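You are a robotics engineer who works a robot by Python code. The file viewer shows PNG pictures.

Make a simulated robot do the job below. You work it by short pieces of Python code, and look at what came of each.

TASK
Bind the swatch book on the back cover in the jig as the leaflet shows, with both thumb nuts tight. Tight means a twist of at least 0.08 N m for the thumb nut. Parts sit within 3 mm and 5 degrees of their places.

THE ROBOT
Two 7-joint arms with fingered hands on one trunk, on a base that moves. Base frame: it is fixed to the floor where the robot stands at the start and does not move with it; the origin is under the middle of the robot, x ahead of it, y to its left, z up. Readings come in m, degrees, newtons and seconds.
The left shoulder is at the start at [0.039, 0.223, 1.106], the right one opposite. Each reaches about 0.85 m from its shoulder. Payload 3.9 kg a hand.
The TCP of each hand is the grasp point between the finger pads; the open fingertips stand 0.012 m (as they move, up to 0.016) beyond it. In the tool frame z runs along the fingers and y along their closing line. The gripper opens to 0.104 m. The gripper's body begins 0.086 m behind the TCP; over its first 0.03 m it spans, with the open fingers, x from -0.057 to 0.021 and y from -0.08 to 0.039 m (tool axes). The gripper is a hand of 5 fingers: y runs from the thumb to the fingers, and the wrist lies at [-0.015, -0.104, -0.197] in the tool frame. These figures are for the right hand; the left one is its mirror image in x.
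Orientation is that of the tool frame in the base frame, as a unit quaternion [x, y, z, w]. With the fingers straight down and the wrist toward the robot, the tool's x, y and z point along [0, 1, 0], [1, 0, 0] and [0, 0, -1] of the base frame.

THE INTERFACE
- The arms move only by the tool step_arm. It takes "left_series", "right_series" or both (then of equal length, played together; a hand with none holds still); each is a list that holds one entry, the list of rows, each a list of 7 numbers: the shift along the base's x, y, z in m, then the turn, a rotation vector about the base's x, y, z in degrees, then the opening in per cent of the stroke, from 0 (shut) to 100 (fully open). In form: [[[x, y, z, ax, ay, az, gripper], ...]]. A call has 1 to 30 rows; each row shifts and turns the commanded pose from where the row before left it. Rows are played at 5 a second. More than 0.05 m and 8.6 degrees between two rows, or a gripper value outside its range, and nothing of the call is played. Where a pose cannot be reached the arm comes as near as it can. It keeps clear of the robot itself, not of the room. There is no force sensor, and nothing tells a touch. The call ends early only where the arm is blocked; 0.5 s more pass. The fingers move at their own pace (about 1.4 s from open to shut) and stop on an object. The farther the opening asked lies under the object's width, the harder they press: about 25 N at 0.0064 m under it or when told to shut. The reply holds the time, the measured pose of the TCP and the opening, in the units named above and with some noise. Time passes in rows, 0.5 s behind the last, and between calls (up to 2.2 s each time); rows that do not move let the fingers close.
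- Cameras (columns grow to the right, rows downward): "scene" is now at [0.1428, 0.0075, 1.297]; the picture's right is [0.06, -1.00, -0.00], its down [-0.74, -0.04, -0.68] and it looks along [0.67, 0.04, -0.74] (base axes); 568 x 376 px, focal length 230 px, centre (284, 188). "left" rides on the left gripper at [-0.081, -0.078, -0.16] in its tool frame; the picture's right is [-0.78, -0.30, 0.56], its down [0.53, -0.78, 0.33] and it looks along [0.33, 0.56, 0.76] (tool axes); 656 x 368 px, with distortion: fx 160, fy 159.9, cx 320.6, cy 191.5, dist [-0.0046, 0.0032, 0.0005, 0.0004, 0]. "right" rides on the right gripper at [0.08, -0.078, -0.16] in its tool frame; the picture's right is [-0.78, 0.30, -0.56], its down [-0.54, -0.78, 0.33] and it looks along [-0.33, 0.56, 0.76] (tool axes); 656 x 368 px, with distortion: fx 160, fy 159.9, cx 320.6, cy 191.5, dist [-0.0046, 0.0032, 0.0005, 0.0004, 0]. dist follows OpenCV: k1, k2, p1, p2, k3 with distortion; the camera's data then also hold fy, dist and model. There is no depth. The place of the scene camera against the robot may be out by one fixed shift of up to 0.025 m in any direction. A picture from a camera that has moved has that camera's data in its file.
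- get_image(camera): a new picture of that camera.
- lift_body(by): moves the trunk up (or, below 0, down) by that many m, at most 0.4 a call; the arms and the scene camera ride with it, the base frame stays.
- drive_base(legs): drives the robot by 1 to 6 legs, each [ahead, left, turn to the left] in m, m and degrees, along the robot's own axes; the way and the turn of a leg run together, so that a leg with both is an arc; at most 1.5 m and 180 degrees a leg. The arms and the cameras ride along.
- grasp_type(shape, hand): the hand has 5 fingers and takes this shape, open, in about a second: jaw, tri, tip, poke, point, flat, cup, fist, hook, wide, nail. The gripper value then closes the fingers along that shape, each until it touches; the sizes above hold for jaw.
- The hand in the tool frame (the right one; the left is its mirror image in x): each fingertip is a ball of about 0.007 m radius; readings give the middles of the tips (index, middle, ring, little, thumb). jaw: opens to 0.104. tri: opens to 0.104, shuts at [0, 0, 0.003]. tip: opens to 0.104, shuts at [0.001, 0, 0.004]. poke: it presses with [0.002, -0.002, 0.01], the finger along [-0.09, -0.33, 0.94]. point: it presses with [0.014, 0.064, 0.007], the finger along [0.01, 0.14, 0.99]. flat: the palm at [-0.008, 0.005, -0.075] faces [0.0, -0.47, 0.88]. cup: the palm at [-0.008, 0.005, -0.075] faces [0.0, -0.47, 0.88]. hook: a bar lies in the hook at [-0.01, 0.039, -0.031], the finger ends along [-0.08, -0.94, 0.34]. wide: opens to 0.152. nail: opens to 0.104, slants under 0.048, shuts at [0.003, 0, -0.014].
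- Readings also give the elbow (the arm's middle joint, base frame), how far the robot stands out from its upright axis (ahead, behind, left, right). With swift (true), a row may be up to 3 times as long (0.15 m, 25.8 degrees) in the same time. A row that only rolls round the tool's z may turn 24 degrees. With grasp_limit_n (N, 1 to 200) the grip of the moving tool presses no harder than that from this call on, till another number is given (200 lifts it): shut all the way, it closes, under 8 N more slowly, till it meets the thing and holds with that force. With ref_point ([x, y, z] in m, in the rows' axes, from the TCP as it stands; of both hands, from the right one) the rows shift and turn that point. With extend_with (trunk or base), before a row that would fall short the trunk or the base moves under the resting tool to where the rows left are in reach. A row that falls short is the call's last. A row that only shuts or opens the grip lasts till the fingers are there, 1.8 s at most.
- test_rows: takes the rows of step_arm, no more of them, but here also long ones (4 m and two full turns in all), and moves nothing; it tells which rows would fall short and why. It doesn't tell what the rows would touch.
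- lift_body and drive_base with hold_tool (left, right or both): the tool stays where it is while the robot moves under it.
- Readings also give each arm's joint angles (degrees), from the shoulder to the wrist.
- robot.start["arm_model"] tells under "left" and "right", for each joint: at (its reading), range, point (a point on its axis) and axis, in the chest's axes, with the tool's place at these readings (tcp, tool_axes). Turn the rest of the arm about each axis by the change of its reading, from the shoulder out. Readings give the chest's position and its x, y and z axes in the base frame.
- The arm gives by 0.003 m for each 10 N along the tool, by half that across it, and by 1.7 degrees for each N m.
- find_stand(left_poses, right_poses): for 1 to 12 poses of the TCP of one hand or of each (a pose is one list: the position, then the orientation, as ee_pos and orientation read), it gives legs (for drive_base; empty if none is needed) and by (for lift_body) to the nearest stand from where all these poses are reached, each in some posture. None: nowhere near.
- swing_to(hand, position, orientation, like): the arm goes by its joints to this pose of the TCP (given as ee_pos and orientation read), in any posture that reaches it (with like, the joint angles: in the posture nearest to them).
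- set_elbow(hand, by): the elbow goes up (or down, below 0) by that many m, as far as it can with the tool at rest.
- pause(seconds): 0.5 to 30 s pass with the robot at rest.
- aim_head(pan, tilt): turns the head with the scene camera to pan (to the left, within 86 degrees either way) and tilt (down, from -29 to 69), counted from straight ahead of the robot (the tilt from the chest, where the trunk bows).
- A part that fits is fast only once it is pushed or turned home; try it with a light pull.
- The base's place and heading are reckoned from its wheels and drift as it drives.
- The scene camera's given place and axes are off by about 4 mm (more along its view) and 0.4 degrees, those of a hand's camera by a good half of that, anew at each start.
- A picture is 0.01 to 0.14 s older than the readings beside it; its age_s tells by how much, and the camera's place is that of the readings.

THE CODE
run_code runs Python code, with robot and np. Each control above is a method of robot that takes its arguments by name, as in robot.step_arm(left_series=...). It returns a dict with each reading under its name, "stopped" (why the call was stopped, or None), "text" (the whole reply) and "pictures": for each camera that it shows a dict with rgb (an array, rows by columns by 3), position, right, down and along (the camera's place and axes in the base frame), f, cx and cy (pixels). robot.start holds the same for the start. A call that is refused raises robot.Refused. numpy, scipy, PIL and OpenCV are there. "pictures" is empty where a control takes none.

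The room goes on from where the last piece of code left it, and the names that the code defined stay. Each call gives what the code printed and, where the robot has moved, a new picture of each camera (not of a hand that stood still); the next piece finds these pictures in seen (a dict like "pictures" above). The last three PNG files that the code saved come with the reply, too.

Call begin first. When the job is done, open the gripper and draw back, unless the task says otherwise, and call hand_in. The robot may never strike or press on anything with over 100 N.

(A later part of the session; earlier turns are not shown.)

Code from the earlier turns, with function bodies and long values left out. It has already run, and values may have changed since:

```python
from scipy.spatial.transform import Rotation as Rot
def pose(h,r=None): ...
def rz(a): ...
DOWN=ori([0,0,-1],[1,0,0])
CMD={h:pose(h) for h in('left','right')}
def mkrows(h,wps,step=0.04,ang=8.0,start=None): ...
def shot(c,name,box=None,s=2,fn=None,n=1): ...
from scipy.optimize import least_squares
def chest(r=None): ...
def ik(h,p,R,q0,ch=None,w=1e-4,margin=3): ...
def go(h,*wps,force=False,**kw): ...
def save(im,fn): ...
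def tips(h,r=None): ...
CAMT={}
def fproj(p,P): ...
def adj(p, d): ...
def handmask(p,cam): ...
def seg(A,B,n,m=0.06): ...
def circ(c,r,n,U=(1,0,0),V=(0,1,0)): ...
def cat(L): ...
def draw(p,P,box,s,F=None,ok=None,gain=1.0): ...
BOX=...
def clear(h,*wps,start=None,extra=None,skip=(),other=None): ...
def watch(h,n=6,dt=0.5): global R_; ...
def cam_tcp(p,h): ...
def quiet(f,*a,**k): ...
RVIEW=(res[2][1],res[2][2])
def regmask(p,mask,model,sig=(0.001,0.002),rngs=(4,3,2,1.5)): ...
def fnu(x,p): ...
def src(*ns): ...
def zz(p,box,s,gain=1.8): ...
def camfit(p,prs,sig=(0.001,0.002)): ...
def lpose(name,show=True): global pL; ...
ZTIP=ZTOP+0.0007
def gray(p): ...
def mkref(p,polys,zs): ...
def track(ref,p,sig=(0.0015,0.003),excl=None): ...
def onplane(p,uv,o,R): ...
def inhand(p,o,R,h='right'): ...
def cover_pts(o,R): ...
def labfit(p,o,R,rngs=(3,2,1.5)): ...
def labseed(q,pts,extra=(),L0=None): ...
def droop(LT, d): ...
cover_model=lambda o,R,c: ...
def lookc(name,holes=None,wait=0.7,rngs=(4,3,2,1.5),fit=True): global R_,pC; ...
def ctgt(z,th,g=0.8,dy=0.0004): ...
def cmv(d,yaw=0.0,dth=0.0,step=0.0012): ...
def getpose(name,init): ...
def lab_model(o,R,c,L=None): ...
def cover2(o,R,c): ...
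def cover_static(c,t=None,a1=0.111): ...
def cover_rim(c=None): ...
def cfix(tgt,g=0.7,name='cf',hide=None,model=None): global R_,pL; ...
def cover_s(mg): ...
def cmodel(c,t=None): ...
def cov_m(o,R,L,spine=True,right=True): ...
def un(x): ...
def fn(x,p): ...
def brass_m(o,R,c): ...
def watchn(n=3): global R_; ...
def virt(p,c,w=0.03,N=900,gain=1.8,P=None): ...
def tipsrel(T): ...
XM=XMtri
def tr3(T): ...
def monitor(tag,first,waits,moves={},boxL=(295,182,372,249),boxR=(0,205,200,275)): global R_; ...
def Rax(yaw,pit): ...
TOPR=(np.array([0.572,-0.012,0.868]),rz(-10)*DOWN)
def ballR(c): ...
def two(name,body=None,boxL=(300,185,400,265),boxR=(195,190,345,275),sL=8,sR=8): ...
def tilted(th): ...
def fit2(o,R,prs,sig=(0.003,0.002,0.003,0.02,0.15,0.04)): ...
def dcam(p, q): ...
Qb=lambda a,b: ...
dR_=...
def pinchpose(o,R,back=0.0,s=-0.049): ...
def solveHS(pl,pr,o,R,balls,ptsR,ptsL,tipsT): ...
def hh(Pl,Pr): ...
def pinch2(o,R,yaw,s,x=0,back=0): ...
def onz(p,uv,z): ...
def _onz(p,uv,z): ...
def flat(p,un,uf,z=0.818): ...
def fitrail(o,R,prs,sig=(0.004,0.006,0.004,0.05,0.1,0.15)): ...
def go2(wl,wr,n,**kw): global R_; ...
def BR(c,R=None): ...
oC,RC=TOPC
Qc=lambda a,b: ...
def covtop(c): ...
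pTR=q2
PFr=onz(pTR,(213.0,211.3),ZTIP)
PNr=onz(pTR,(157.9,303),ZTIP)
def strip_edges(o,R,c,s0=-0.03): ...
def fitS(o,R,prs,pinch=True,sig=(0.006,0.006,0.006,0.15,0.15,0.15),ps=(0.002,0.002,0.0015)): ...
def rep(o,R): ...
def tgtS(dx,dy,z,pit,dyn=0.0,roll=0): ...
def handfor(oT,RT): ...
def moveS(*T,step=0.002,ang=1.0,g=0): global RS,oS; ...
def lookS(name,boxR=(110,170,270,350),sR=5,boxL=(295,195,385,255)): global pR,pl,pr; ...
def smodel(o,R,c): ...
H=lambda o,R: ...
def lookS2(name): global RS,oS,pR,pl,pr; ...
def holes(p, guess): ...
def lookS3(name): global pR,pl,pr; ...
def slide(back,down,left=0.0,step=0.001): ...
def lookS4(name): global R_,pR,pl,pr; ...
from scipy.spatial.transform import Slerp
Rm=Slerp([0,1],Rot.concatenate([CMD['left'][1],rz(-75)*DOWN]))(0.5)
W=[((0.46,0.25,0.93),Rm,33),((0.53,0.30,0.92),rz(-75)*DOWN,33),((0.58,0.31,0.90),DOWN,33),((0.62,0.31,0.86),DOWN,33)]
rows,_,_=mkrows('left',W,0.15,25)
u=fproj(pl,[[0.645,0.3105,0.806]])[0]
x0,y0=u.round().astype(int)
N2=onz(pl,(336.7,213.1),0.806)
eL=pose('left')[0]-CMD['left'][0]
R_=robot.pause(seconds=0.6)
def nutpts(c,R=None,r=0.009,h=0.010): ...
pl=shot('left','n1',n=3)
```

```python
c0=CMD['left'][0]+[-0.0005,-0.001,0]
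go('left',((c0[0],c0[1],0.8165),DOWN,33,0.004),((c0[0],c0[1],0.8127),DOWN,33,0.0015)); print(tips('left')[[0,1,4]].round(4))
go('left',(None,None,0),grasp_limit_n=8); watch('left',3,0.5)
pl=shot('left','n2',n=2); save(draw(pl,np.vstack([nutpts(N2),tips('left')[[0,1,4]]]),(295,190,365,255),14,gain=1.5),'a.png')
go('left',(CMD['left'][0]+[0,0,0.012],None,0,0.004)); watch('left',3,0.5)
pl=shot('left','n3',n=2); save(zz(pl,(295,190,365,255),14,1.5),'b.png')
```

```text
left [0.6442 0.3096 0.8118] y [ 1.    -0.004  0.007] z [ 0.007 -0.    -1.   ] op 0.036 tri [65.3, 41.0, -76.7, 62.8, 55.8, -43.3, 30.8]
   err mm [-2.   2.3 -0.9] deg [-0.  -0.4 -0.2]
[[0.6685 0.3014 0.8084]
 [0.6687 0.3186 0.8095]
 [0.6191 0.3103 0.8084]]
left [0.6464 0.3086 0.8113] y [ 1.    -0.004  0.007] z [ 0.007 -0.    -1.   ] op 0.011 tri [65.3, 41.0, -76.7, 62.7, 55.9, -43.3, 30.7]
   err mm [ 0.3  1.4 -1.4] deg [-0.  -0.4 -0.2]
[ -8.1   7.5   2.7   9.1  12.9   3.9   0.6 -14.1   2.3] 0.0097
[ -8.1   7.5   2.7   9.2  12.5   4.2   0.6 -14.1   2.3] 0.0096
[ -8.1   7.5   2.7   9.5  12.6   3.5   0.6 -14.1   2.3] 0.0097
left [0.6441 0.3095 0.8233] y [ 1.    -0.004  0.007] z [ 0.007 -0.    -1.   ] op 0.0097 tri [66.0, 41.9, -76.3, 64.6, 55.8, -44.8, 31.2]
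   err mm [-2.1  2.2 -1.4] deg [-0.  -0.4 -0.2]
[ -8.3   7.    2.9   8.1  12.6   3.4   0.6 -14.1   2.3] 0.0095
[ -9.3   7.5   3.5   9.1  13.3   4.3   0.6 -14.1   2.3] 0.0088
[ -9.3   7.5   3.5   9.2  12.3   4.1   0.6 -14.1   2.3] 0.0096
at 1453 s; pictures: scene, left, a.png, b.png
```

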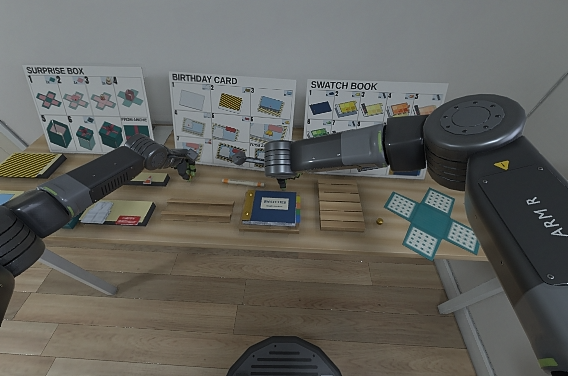

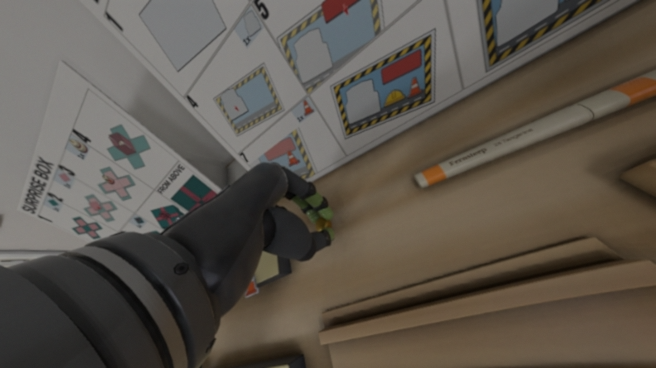

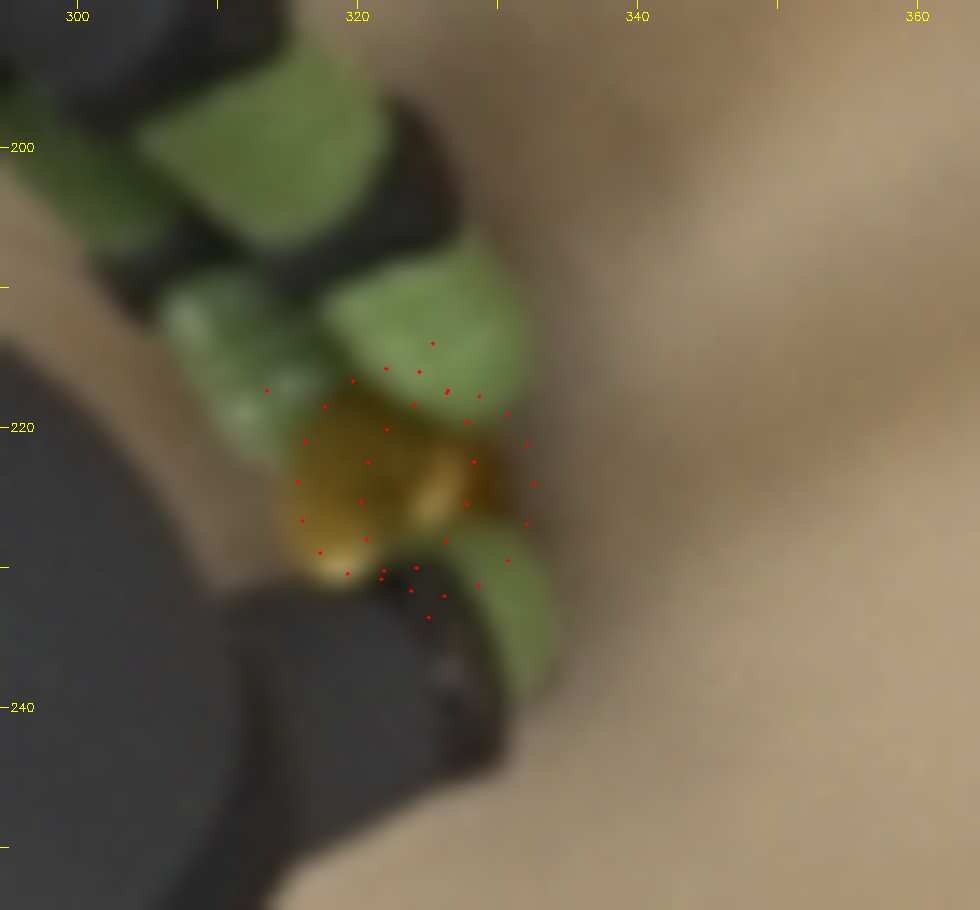

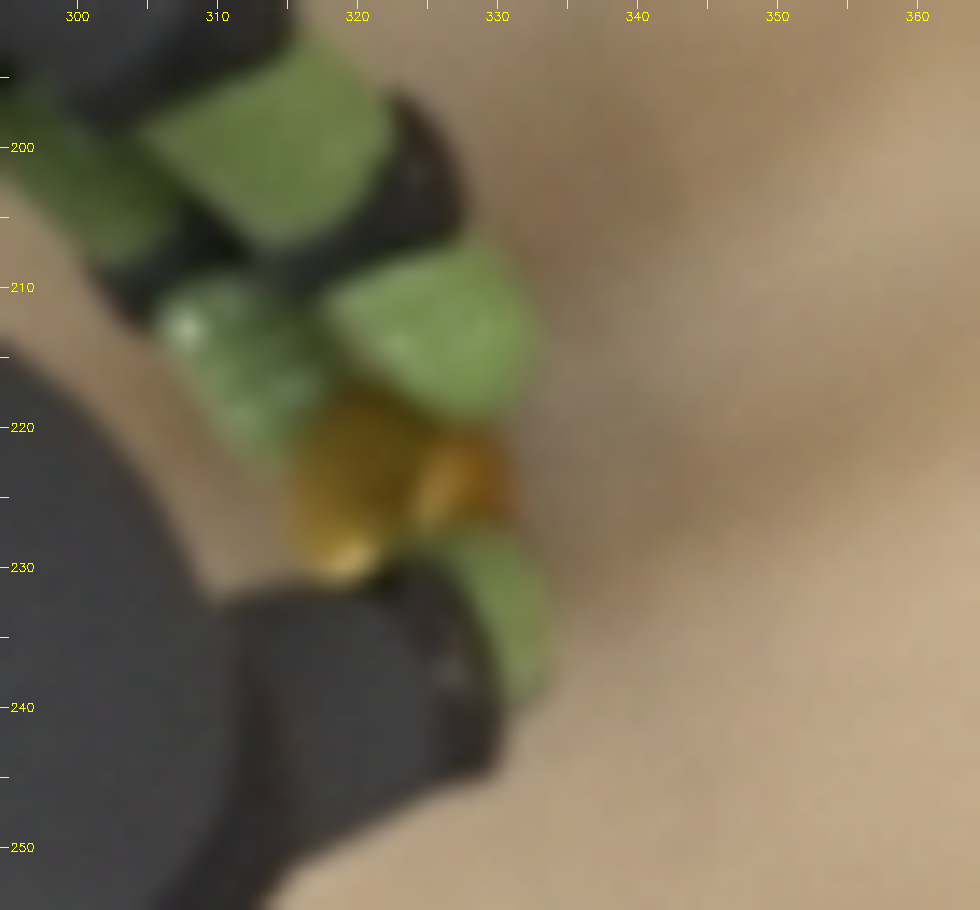

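```python
q=np.array(R_['left_joint angles']); ch=chest()
for nm,Pp in(('far',PFr),('near',PNr)):
    q0,_=ik('left',np.r_[Pp[:2],0.86],DOWN,q,ch)
    for sgn in(1,-1):
        qq=q0.copy()
        for yw in (range(0,76,25) if sgn>0 else range(-25,-201,-25)):
            qq,e=ik('left',np.r_[Pp[:2],0.86],rz(yw)*DOWN,qq,ch); Pl=(np.r_[Pp[:2],0.856],rz(yw)*DOWN)
            RV2=(RVIEW[0]+[0,-0.08,-0.015],RVIEW[1])
            print(nm,yw,qq.round(0),round(e,3),'lf',quiet(clear,'left',Pl,start=Pl)['leaflets'][0],hh(Pl,RV2)[0])
```

```text
far 0 [ 64.  31. -78.  96.  33. -74.  67.] 0.0 lf 0.112 (8, 7, 0.0353)
far 25 [ 63.  23. -76.  92.  27. -92.  88.] 0.0 lf 0.117 (8, 7, 0.0085)
far 50 [  63.   15.  -73.   82.   25. -107.  105.] 0.0 lf 0.124 (8, 9, 0.0244)
far 75 [  71.    8.  -81.   68.   41. -112.  129.] 0.0 lf 0.115 (7, 7, 0.0056)
far -25 [ 66.  36. -79.  94.  47. -57.  39.] 0.0 lf 0.11 (8, 7, 0.0841)
far -50 [ 66.  36. -75.  87.  71. -50.  -3.] 0.0 lf 0.111 (2, 8, 0.1243)
far -75 [ 64.  32. -69.  74.  91. -60. -43.] 0.0 lf 0.109 (2, 8, 0.1137)
far -100 [ 67.  23. -67.  58. 100. -77. -75.] 0.0 lf 0.108 (2, 8, 0.1047)
far -125 [  72.   12.  -69.   37.  101.  -93. -103.] 0.0 lf 0.113 (2, 8, 0.0992)
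far -150 [  78.   -4.  -75.    7.   97. -105. -138.] 0.034 lf 0.094 (3, 8, 0.0974)
far -175 [  79.   -8.  -82.    7.   91. -109. -159.] 0.095 lf 0.08 (5, 8, 0.0923)
far -200 [  80.   -4.  -92.   24.   90. -110. -169.] 0.124 lf 0.084 (6, 8, 0.0834)
near 0 [ 59.  36. -77. 112.  28. -82.  74.] 0.0 lf 0.174 (8, 7, 0.0644)
near 25 [  58.   28.  -75.  108.   24. -101.   93.] 0.0 lf 0.178 (8, 7, 0.0187)
near 50 [  65.   21.  -82.   99.   34. -112.  119.] 0.0 lf 0.185 (8, 7, 0.0026)
near 75 [  77.   15.  -96.   88.   57. -112.  147.] 0.0 lf 0.177 (7, 7, 0.0149)
near -25 [ 62.  43. -79. 110.  40. -62.  48.] 0.0 lf 0.172 (4, 4, 0.1152)
near -50 [ 64.  45. -79. 104.  63. -50.  11.] 0.0 lf 0.172 (1, 4, 0.1091)
near -75 [ 63.  42. -74.  94.  87. -55. -32.] 0.0 lf 0.171 (1, 4, 0.1008)
near -100 [ 64.  35. -71.  82. 100. -70. -63.] 0.0 lf 0.17 (2, 4, 0.0941)
near -125 [ 67.  27. -72.  69. 105. -86. -88.] 0.0 lf 0.174 (2, 4, 0.0849)
near -150 [  71.   19.  -76.   58.  104. -100. -111.] 0.0 lf 0.156 (2, 4, 0.0794)
near -175 [  74.   12.  -81.   51.  100. -110. -133.] 0.0 lf 0.142 (3, 4, 0.0776)
near -200 [  79.    8.  -93.   51.   99. -112. -154.] 0.0 lf 0.145 (7, 7, 0.0737)
at 1453 s; pictures: none, as the robot has not moved
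```

```python
RV2=(RVIEW[0]+[0,-0.08,-0.012],RVIEW[1])
WR_=[(TOPR[0]+[-0.02,-0.04,0.06],TOPR[1]),(np.array([0.47,-0.10,0.97]),Slerp([0,1],Rot.concatenate([TOPR[1],RVIEW[1]]))(0.5)),(RV2[0]+[0.01,-0.01,0.07],RV2[1]),RV2]
clear('right',*WR_,other=pose('left'))
rows,_,_=mkrows('right',WR_,0.06,10); print(len(rows),robot.test_rows(right_series=[rows])['text'].split('\n')[0])
q=np.array(R_['right_joint angles'])
for w in WR_:
    q,e=ik('right',w[0],w[1],q); print(q.round(0),round(e,3))
```

```text
clear {'table': (0.018, 3, 1), 'jig': (0.03, 3, 1), 'stack': (0.018, 0, 0)}
14 every row is in reach
[ 102.   16. -116.   92. -121.   67.  -82.] 0.0
[ 103.   26. -106.   91.  -84.   84.  -71.] 0.0
[  90.   29. -104.   87.  -60.   79.  -47.] 0.0
[  83.   26. -107.   83.  -64.   73.  -49.] 0.0
at 1453 s; pictures: scene
```

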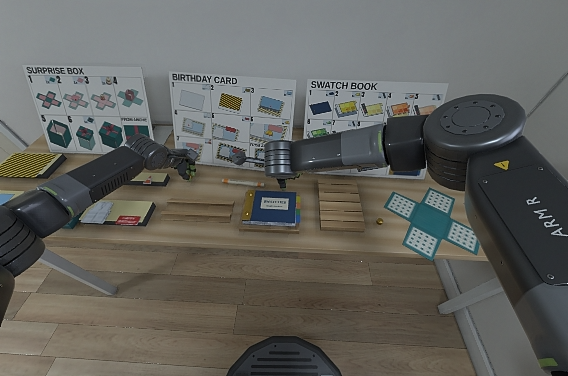

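```python
go('right',*WR_,step=0.03,ang=7); R_=robot.pause(seconds=0.8)
pr=shot('right','SV0',n=4); pr2=adj(pr,dR_); print(pr2['position'],fproj(pr2,[PFr,PNr]))
save(zz(pr,(60,90,280,260),5,1.4),'a.png')
pl=shot('left','n4',n=2); save(zz(pl,(295,190,365,255),14,1.5),'b.png'); print(np.array(R_['left_fingertips'])[[0,1,4]])
```

```text
right [ 0.3887 -0.04    0.8421] y [-0.215 -0.63  -0.746] z [-0.419  0.75  -0.512] op 0.0057 tip [81.6, 26.0, -105.1, 83.5, -65.4, 75.0, -48.7]
   err mm [-3.1  0.4 -0.3] deg [0.1 0.5 1.1]
[ 0.5426 -0.0938  0.9518] [[  3.9452 281.0478]
 [159.6433 283.8961]]
[[-0.0089  0.0078  0.0029]
 [ 0.0092  0.0123  0.0041]
 [ 0.0006 -0.0141  0.0023]]
at 1458 s; pictures: scene, right, a.png, b.png
```

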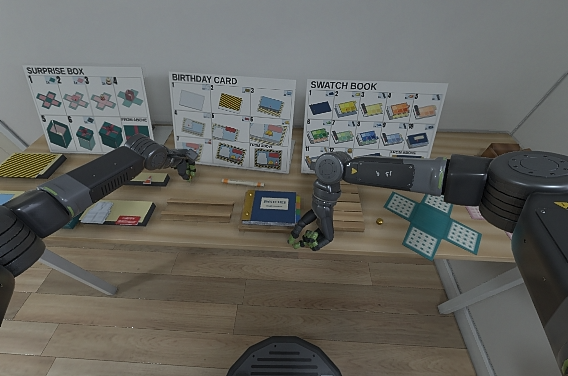

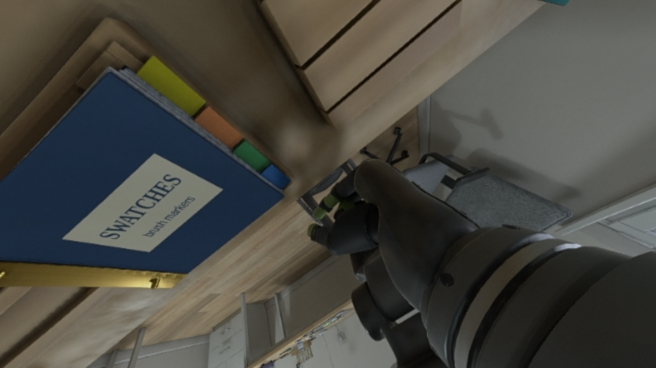

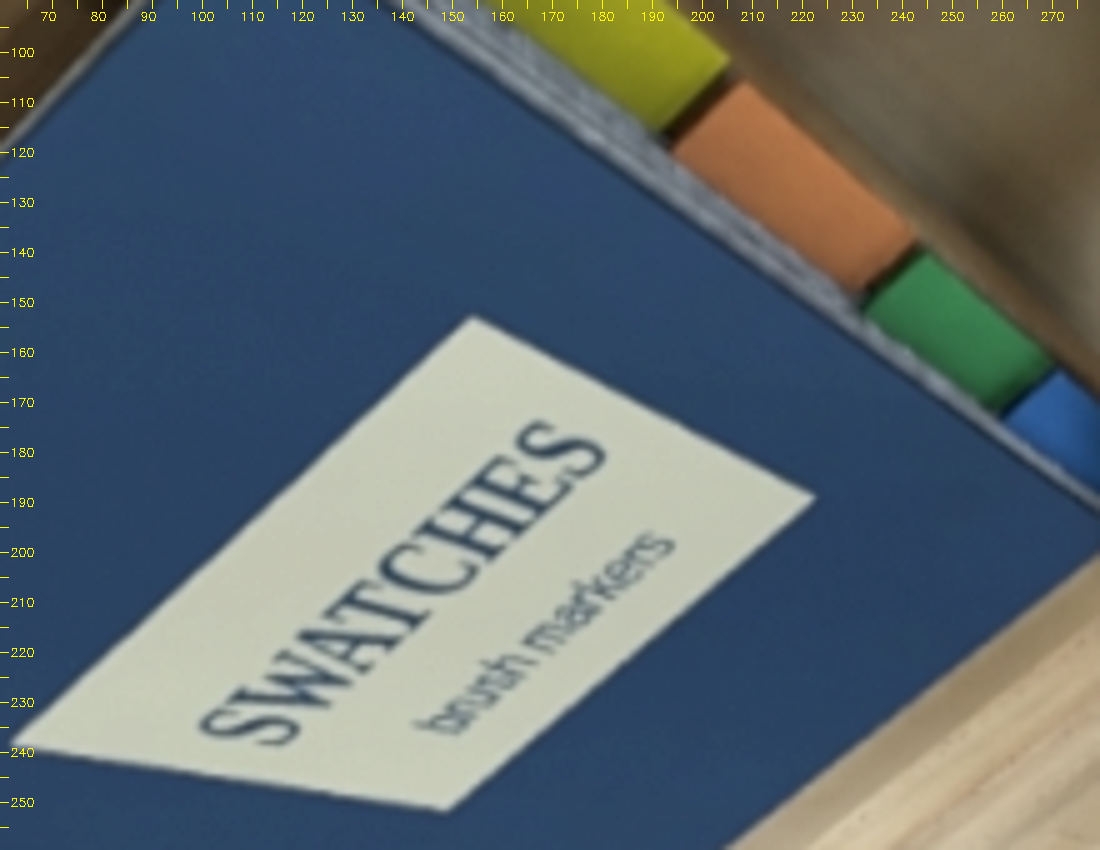

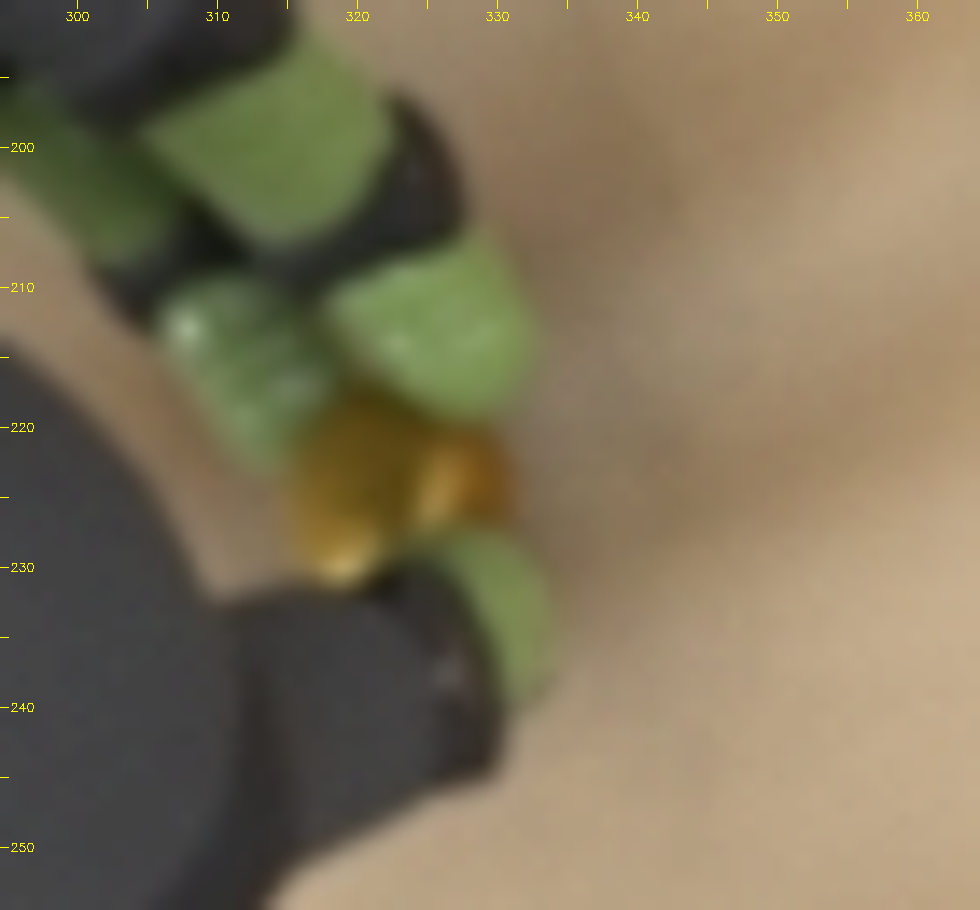

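```python
tR,MR=CAMT['right']
def aimR(cpos,target,uv,R0):
    C0=R0.as_matrix()@MR; v=np.array([(uv[0]-320.6)/160,(uv[1]-191.5)/160,1.0]); v=C0@v/np.linalg.norm(v); w=np.array(target)-cpos; w/=np.linalg.norm(w)
    ax=np.cross(v,w); D=Rot.from_rotvec(ax/np.linalg.norm(ax)*np.arcsin(np.linalg.norm(ax))); R=D*R0; return cpos-R.apply(tR),R
def camof(P): 
    p=dict(pr); p['position']=P[0]+P[1].apply(tR); C=P[1].as_matrix()@MR; p['right'],p['down'],p['along']=C.T; return p
for cpos,uv in [((0.54,-0.09,0.945),(60,225)),((0.53,-0.085,0.93),(60,225)),((0.52,-0.085,0.93),(70,240)),((0.53,-0.085,0.92),(50,240))]:
    P=aimR(np.array(cpos),PFr,uv,RV2[1]); q,e=ik('right',P[0],P[1],np.array(R_['right_joint angles']))
    m=min(hh((np.r_[Pp[:2],0.856],rz(yw)*DOWN),P)[0][2] for Pp in(PFr,PNr) for yw in(0,-20,-60,-120))
    print(cpos,P[0].round(3),fproj(camof(P),[PFr,PNr]).round().tolist(),q.round(),round(e,3),'hand',m,{k:v[0] for k,v in quiet(clear,'right',P,start=P).items() if v[0]<0.04})
```

```text
(0.54, -0.09, 0.945) [ 0.389 -0.018  0.849] [[58.0, 226.0], [181.0, 247.0]] [  78.   28. -101.   84.  -63.   70.  -55.] 0.0 hand 0.0432 {'table': 0.02, 'jig': 0.032, 'stack': 0.03}
(0.53, -0.085, 0.93) [ 0.385 -0.001  0.834] [[58.0, 226.0], [187.0, 248.0]] [  75.   28. -101.   85.  -64.   64.  -54.] 0.0 hand 0.0412 {'table': 0.004, 'jig': 0.026, 'stack': 0.018}
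(0.52, -0.085, 0.93) [0.386 0.007 0.826] [[68.0, 241.0], [194.0, 258.0]] [  76.   28. -103.   88.  -69.   59.  -45.] 0.0 hand 0.0336 {'table': -0.003, 'jig': 0.028, 'stack': 0.018}
(0.53, -0.085, 0.92) [0.386 0.    0.825] [[47.0, 241.0], [185.0, 259.0]] [  74.   27. -101.   84.  -65.   63.  -54.] 0.0 hand 0.0434 {'rack': 0.036, 'table': -0.006, 'jig': 0.021, 'stack': 0.011}
at 1458 s; pictures: none, as the robot has not moved
```

```python
RV3=aimR(np.array((0.54,-0.09,0.942)),PFr,(62,225),RV2[1])
go('right',RV3,step=0.01,ang=3); R_=robot.pause(seconds=0.8)
pr=shot('right','SV1',n=4); pr2=adj(pr,dR_); U=fproj(pr2,[PFr,PNr,[*PFr[:2],0.8427],[*PNr[:2],0.8427]]); print(pr2['position'],U)
save(zz(pr,(0,20,330,290),3,1.4),'a.png')
A=zz(pr,(35,198,95,248),11,1.8); B=zz(pr,(155,220,215,270),11,1.8); save(np.hstack([A,B]),'b.png')
```

```text
right [ 0.387  -0.0179  0.8479] y [-0.215 -0.477 -0.852] z [-0.41   0.836 -0.365] op 0.0057 tip [77.1, 27.9, -100.8, 83.5, -62.7, 70.1, -55.6]
   err mm [-2.  -1.5  0.7] deg [0.1 0.2 0.6]
[ 0.5404 -0.0913  0.9433] [[ 56.4155 223.552 ]
 [179.9565 245.7573]
 [ 66.4006 213.1197]
 [182.4538 238.0583]]
at 1460 s; pictures: scene, right, a.png, b.png
```

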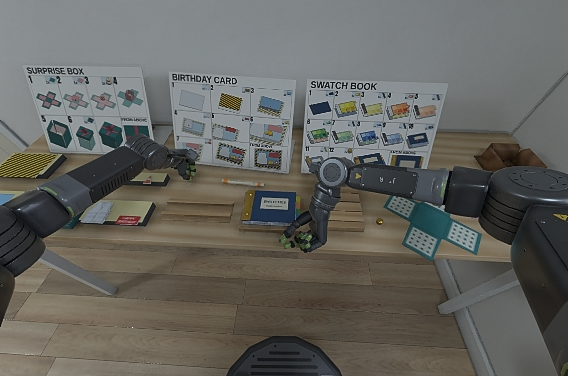

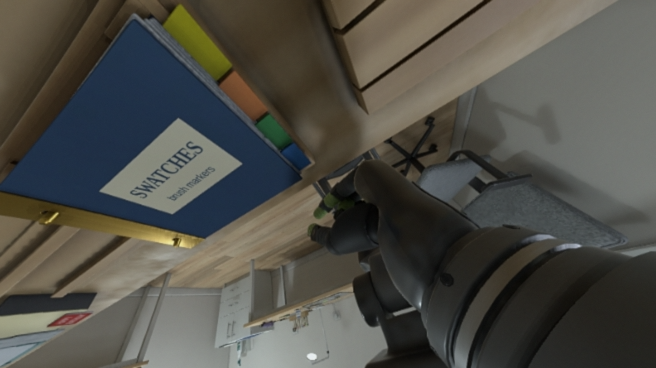

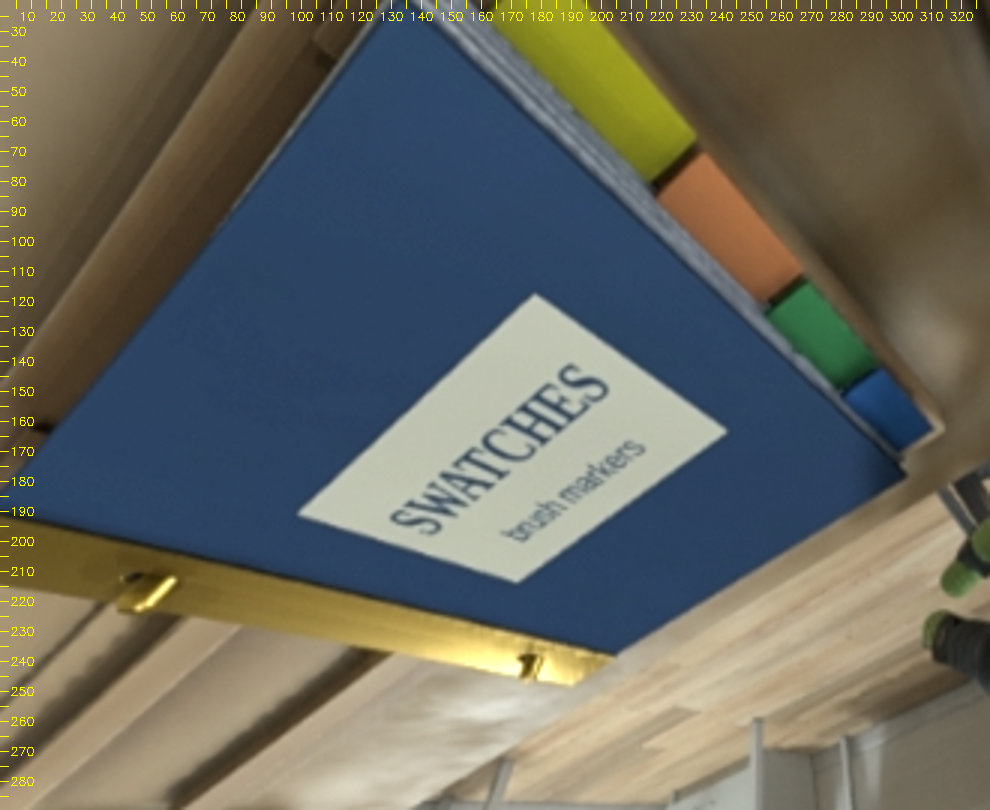

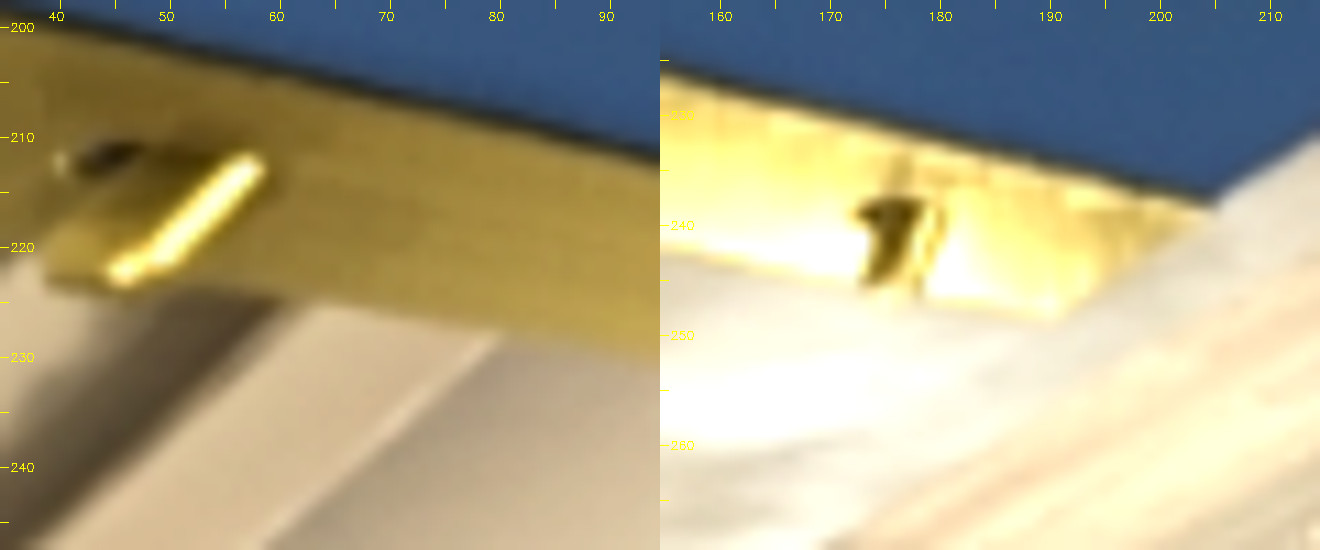

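```python
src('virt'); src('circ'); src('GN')
la=[RC.inv().apply(onz(pTR,u,0.8413)-oC) for u in[(310.7,255),(301.8,293.7),(245.5,232.7),(225.8,277)]]; print(np.round(la,4))
a1=(la[0][0]+la[1][0])/2
q=camfit(pr2,[(PFr,(43.3,222.7)),(PNr,(175.5,245.3)),([*PFr[:2],0.8427],(52,212.3)),([*PNr[:2],0.8427],(176.8,238)),(Qc(0.035,0.0282),(99.3,190.3)),(Qc(0.035,-0.0121),(172.8,214)),(Qc(a1,0.0282),(178.2,116.8)),(Qc(a1,-0.0121),(242.3,163)),(Qc(0.138,-0.055),(301.5,178.5))],sig=(0.003,0.006))
```

```text
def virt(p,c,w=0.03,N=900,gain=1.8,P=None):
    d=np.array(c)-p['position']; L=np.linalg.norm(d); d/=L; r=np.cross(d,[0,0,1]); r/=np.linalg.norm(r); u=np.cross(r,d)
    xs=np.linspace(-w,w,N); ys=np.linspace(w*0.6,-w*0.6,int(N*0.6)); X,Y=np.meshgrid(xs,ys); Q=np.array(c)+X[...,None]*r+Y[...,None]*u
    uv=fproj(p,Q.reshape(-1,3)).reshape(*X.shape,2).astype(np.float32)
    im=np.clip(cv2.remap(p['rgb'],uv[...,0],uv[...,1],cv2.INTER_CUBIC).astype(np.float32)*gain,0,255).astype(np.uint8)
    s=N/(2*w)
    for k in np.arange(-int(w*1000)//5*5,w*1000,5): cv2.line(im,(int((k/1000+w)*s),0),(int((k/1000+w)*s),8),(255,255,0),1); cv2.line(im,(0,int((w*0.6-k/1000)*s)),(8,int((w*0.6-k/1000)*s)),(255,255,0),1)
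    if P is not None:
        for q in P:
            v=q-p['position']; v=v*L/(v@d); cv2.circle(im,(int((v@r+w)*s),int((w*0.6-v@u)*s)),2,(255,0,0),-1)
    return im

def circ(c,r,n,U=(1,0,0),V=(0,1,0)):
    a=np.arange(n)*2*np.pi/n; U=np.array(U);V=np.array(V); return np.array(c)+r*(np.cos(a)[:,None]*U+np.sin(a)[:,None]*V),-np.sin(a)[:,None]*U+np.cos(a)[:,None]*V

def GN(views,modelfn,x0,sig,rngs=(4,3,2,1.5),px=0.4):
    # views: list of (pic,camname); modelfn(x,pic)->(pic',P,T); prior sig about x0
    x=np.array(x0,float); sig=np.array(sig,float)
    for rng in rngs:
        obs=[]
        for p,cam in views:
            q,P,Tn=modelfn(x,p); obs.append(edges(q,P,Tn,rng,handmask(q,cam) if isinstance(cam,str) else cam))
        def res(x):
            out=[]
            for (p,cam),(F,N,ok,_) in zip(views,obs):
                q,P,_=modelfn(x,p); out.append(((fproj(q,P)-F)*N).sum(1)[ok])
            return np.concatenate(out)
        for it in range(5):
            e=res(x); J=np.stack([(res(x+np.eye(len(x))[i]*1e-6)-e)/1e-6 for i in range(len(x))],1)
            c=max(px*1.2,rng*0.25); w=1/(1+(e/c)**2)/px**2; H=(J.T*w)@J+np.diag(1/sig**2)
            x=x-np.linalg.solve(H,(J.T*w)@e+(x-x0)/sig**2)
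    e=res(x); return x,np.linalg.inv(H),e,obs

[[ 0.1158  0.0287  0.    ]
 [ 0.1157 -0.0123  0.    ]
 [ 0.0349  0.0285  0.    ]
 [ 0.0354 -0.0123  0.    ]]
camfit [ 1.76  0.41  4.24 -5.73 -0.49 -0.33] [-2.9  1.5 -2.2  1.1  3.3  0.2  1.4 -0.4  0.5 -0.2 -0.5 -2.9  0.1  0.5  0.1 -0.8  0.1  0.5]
at 1460 s; pictures: none, as the robot has not moved
```

```python
pSV=q; dSV=dcam(pr,q)
REFS=mkref(pSV,[[(92,190),(178,110),(250,163),(174,220)],[(150,10),(200,15),(315,160),(295,185),(130,30)]],[0.8413,0.83]); print(len(REFS['U']))
NT=np.array([0.0028,-0.0002,0.0053])   # nut centre in the tool frame
def nutpose(c,yw): R=rz(yw)*DOWN; return np.array(c)-R.apply(NT),R
eL=np.array([-0.002,0.002,-0.001])
A=nutpose(np.r_[PFr[:2],ZTIP+0.005+0.015]-eL,0)
W=[((0.635,0.305,0.87),DOWN,0,0.008),((0.60,0.25,0.895),DOWN,0,0.02),((A[0][0],A[0][1],0.895),DOWN,0,0.02),(A[0],A[1],0,0.006)]
clear('left',*W,other=pose('right'))
go('left',*W); R_=robot.pause(seconds=0.8)
def lookN(name,Pp,w=0.03):
    global pl,pr,pS
    pl=shot('left',name,n=2); pr=shot('right',name+'r',n=2); pS=quiet(track,REFS,adj(pr,dSV))
    a,B=pose('left'); c=a+B.apply(NT)
    save(virt(pS,Pp+[0,0,0.006],w,1000,1.5,P=np.vstack([Pp,[*Pp[:2],0.8427],nutpts(c)])),'a.png')
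    print('nut-post',((c-Pp)*1000).round(1),'tips',(np.array(R_['left_fingertips'])[[0,1,4]]*1000).round(1).tolist(),'err',((a-CMD['left'][0])*1000).round(1))
    return c
c=lookN('n5',PFr)
save(draw(pl,np.vstack([nutpts(c),PFr,PNr]),(280,180,440,330),6,gain=1.5),'b.png')
```

```text
43
clear {'table': (0.012, 0, 0), 'posts': (0.012, 3, 0), 'stack': (0.022, 3, 0)}
left [0.5456 0.0865 0.8782] y [ 1.    -0.004  0.009] z [ 0.009  0.001 -1.   ] op 0.0083 tri [68.4, 31.5, -79.9, 97.5, 35.8, -74.8, 68.8]
   err mm [-1.8  1.7  1. ] deg [ 0.1 -0.5 -0.2]
nut-post [ 0.2 -0.2 22. ] tips [[-9.0, 8.3, 3.8], [9.1, 11.3, 4.0], [0.4, -15.2, 2.9]] err [-1.8  1.7  1. ]
at 1467 s; pictures: scene, left, a.png, b.png
```

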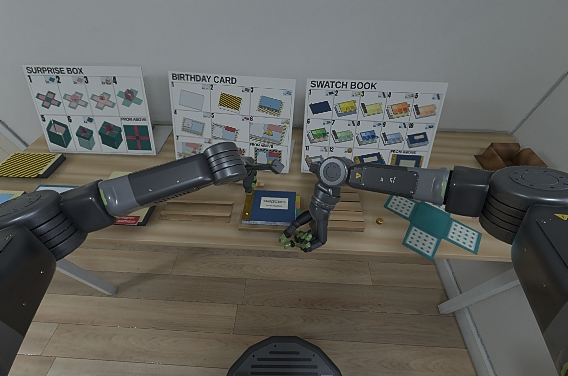

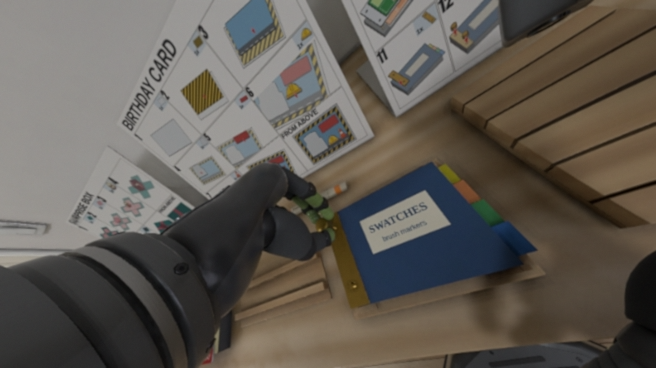

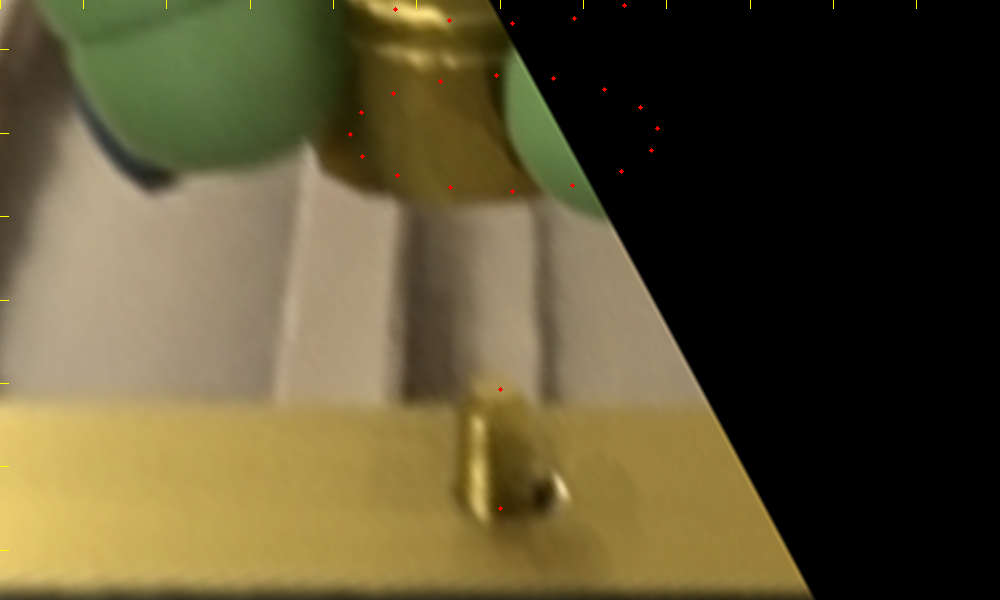

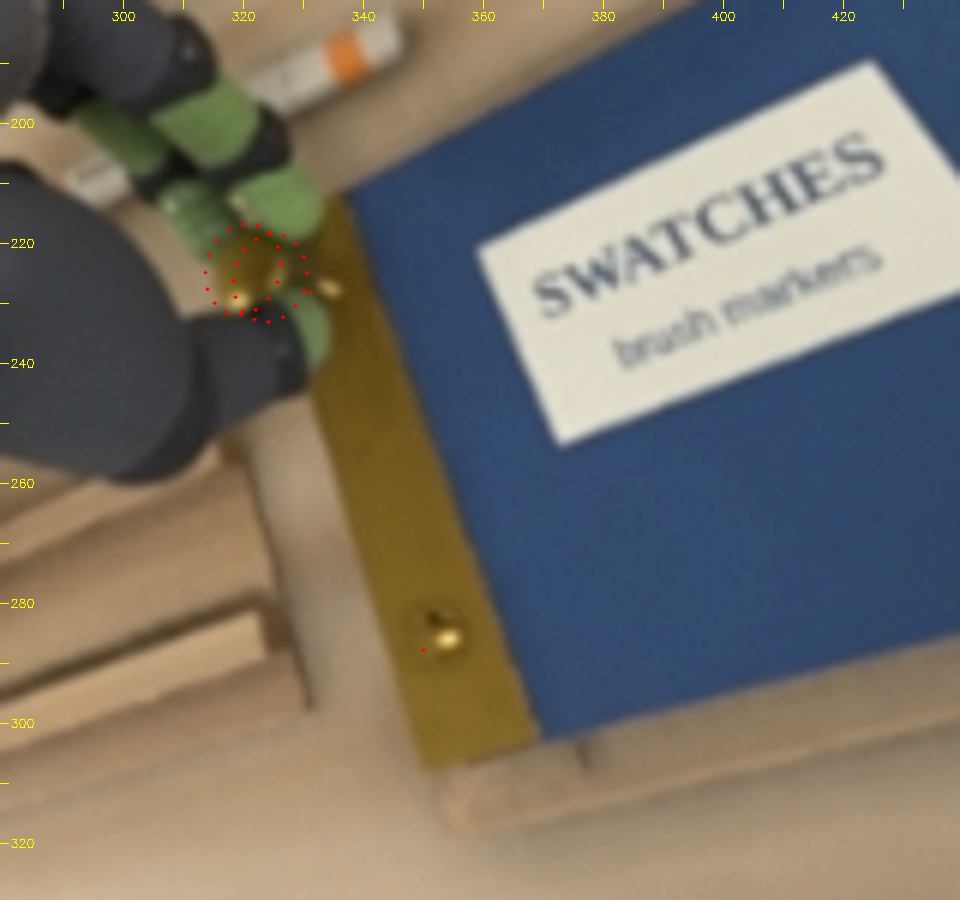

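```python
def labmodel(c):
    b0,b1=0.0285,-0.0123; a0=0.0351
    return cat([seg(Qc(a0,b0),Qc(a0,b1),16,0.05),seg(Qc(a1,b0),Qc(a1,b1),16,0.05),seg(Qc(a0,b0),Qc(a1,b0),24,0.04),seg(Qc(a0,b1),Qc(a1,b1),24,0.04),seg(Qc(0.016,-0.055),Qc(0.135,-0.055),24),seg(Qc(0.016,0.055),Qc(0.135,0.055),24)])
pL=regmask(pl,XM|handmask(pl,'left'),labmodel,sig=(0.002,0.004),rngs=(5,4,3,2,1.5))
print(fproj(pL,[PFr,[*PFr[:2],0.8427],PNr,[*PNr[:2],0.8427]]))
a,B=cam_tcp(pL,'left'); print('cam tcp - reading',((a-pose('left')[0])*1000).round(1),(B*pose('left')[1].inv()).as_rotvec(degrees=True).round(2))
cn=a+B.apply(NT)
A=draw(pL,np.vstack([nutpts(cn),PFr,[*PFr[:2],0.8427]]),(305,205,345,245),20,gain=1.7); Bv=draw(pL,np.vstack([PNr,[*PNr[:2],0.8427]]),(335,265,375,305),20,gain=1.7); save(np.hstack([A,Bv]),'a.png'); print((cn-PFr)*1000)
```

```text
cam [ 0.9  1.9  0.  -2.3 -1.8  2.5] n 128 med 0.07
[[330.833  226.2864]
 [333.9046 227.3027]
 [349.7503 285.5741]
 [352.8101 284.7445]]
cam tcp - reading [-0.9 -0.   0.5] [0.2  0.43 0.07]
[-0.7325 -0.2374 22.531 ]
at 1467 s; pictures: a.png
```

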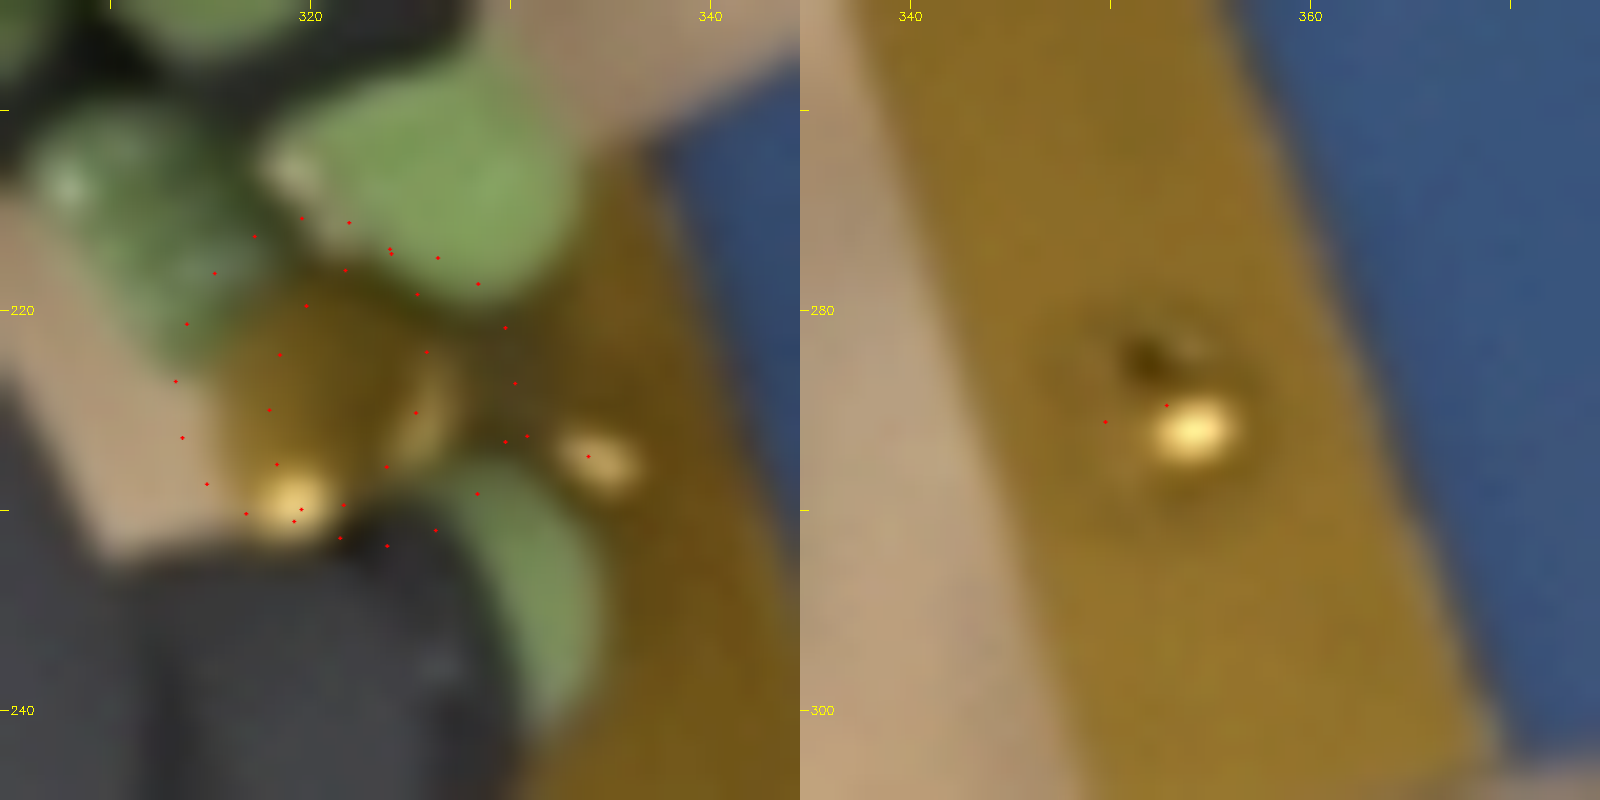

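```python
def vproj(p,c,P,w=0.03,N=1000):
    d=np.array(c)-p['position']; L=np.linalg.norm(d); d/=L; r=np.cross(d,[0,0,1]); r/=np.linalg.norm(r); u=np.cross(r,d); s=N/(2*w)
    v=np.atleast_2d(P)-p['position']; v=v*L/(v@d)[:,None]; return np.stack([(v@r+w)*s,(w*0.6-v@u)*s],1)
def nutfit(c0,Pp,xs,ylow,uvL,w=0.03,xpost=None):
    cc=Pp+[0,0,0.006]; dx=0 if xpost is None else xpost-vproj(pS,cc,Pp,w)[0,0]
    def f(x):
        c=c0+x; V=vproj(pS,cc,circ(c-[0,0,0.005],0.009,64)[0],w)
        r=[(vproj(pS,cc,c-[0,0,0.005],w)[0,0]+dx-xs)/4*(w/0.03),(V[:,1].max()-ylow)/5*(w/0.03)]
        if uvL is not None: r+=list((fproj(pL,[c+[0,0,0.005]])[0]-uvL)/0.4)
        return np.r_[r,x/0.002]
    s=least_squares(f,np.zeros(3),x_scale=1e-3); c=c0+s.x; print('res',s.fun[:-3].round(1),'nut-post',((c-Pp)*1000).round(1),'bottom-tip',round((c[2]-0.005-ZTIP)*1000,1),'in tool',(B.inv().apply(c-a)*1000).round(1)); return c
cn=nutfit(cn,PFr,462,206,(321.1,224.7),xpost=492)
```

```text
res [-0.9  0.7 -1.6 -1.8] nut-post [-2.  -0.3 21. ] bottom-tip 16.0 in tool [ 2.7 -1.5  6.8]
at 1467 s; pictures: none, as the robot has not moved
```

```python
NT=np.array([0.0023,-0.0014,0.0065])
def mvN(dx,dy,dz,step=0.003,g=None,**kw): go('left',(CMD['left'][0]+np.array([dx,dy,dz])/1000,None,g),step=step,quiet=True,**kw)
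def lookN(name,Pp,w=0.02,wait=0.6,L=True):
    global pl,pr,pS,pL,a,B,R_
    if wait: R_=robot.pause(seconds=wait)
    pl=shot('left',name,n=3); pr=shot('right',name+'r',n=3); pS=quiet(track,REFS,adj(pr,dSV))
    pL=quiet(regmask,pl,XM|handmask(pl,'left'),labmodel,sig=(0.002,0.004),rngs=(5,4,3,2,1.5)); a,B=cam_tcp(pL,'left'); c=a+B.apply(NT)
    save(virt(pS,Pp+[0,0,0.006 if w>0.025 else 0.002],w,1000,1.7,P=np.vstack([Pp,[*Pp[:2],0.8427],nutpts(c)])),'a.png')
    if L: save(draw(pL,np.vstack([nutpts(c),Pp,[*Pp[:2],0.8427]]),(300,202,350,247),18,gain=1.7),'b.png')
    print('nut-post',((c-Pp)*1000).round(1),'bottom over brass',round((c[2]-0.005-0.8427)*1000,1),'tips',(np.array(R_['left_fingertips'])[[0,1,4]]*1000).round(1).tolist(),'err',((pose('left')[0]-CMD['left'][0])*1000).round(1),'cam-read',((a-pose('left')[0])*1000).round(1))
    return c
mvN(2.0,0.3,-12); c=lookN('n6',PFr)
```

```text
nut-post [-0.2 -0.2  9.2] bottom over brass 12.4 tips [[-8.4, 8.4, 3.9], [9.5, 12.3, 3.4], [0.6, -13.7, 3.3]] err [-1.5  1.8 -0.2] cam-read [-1.6  0.1  1.6]
at 1469 s; pictures: scene, left, a.png, b.png
```

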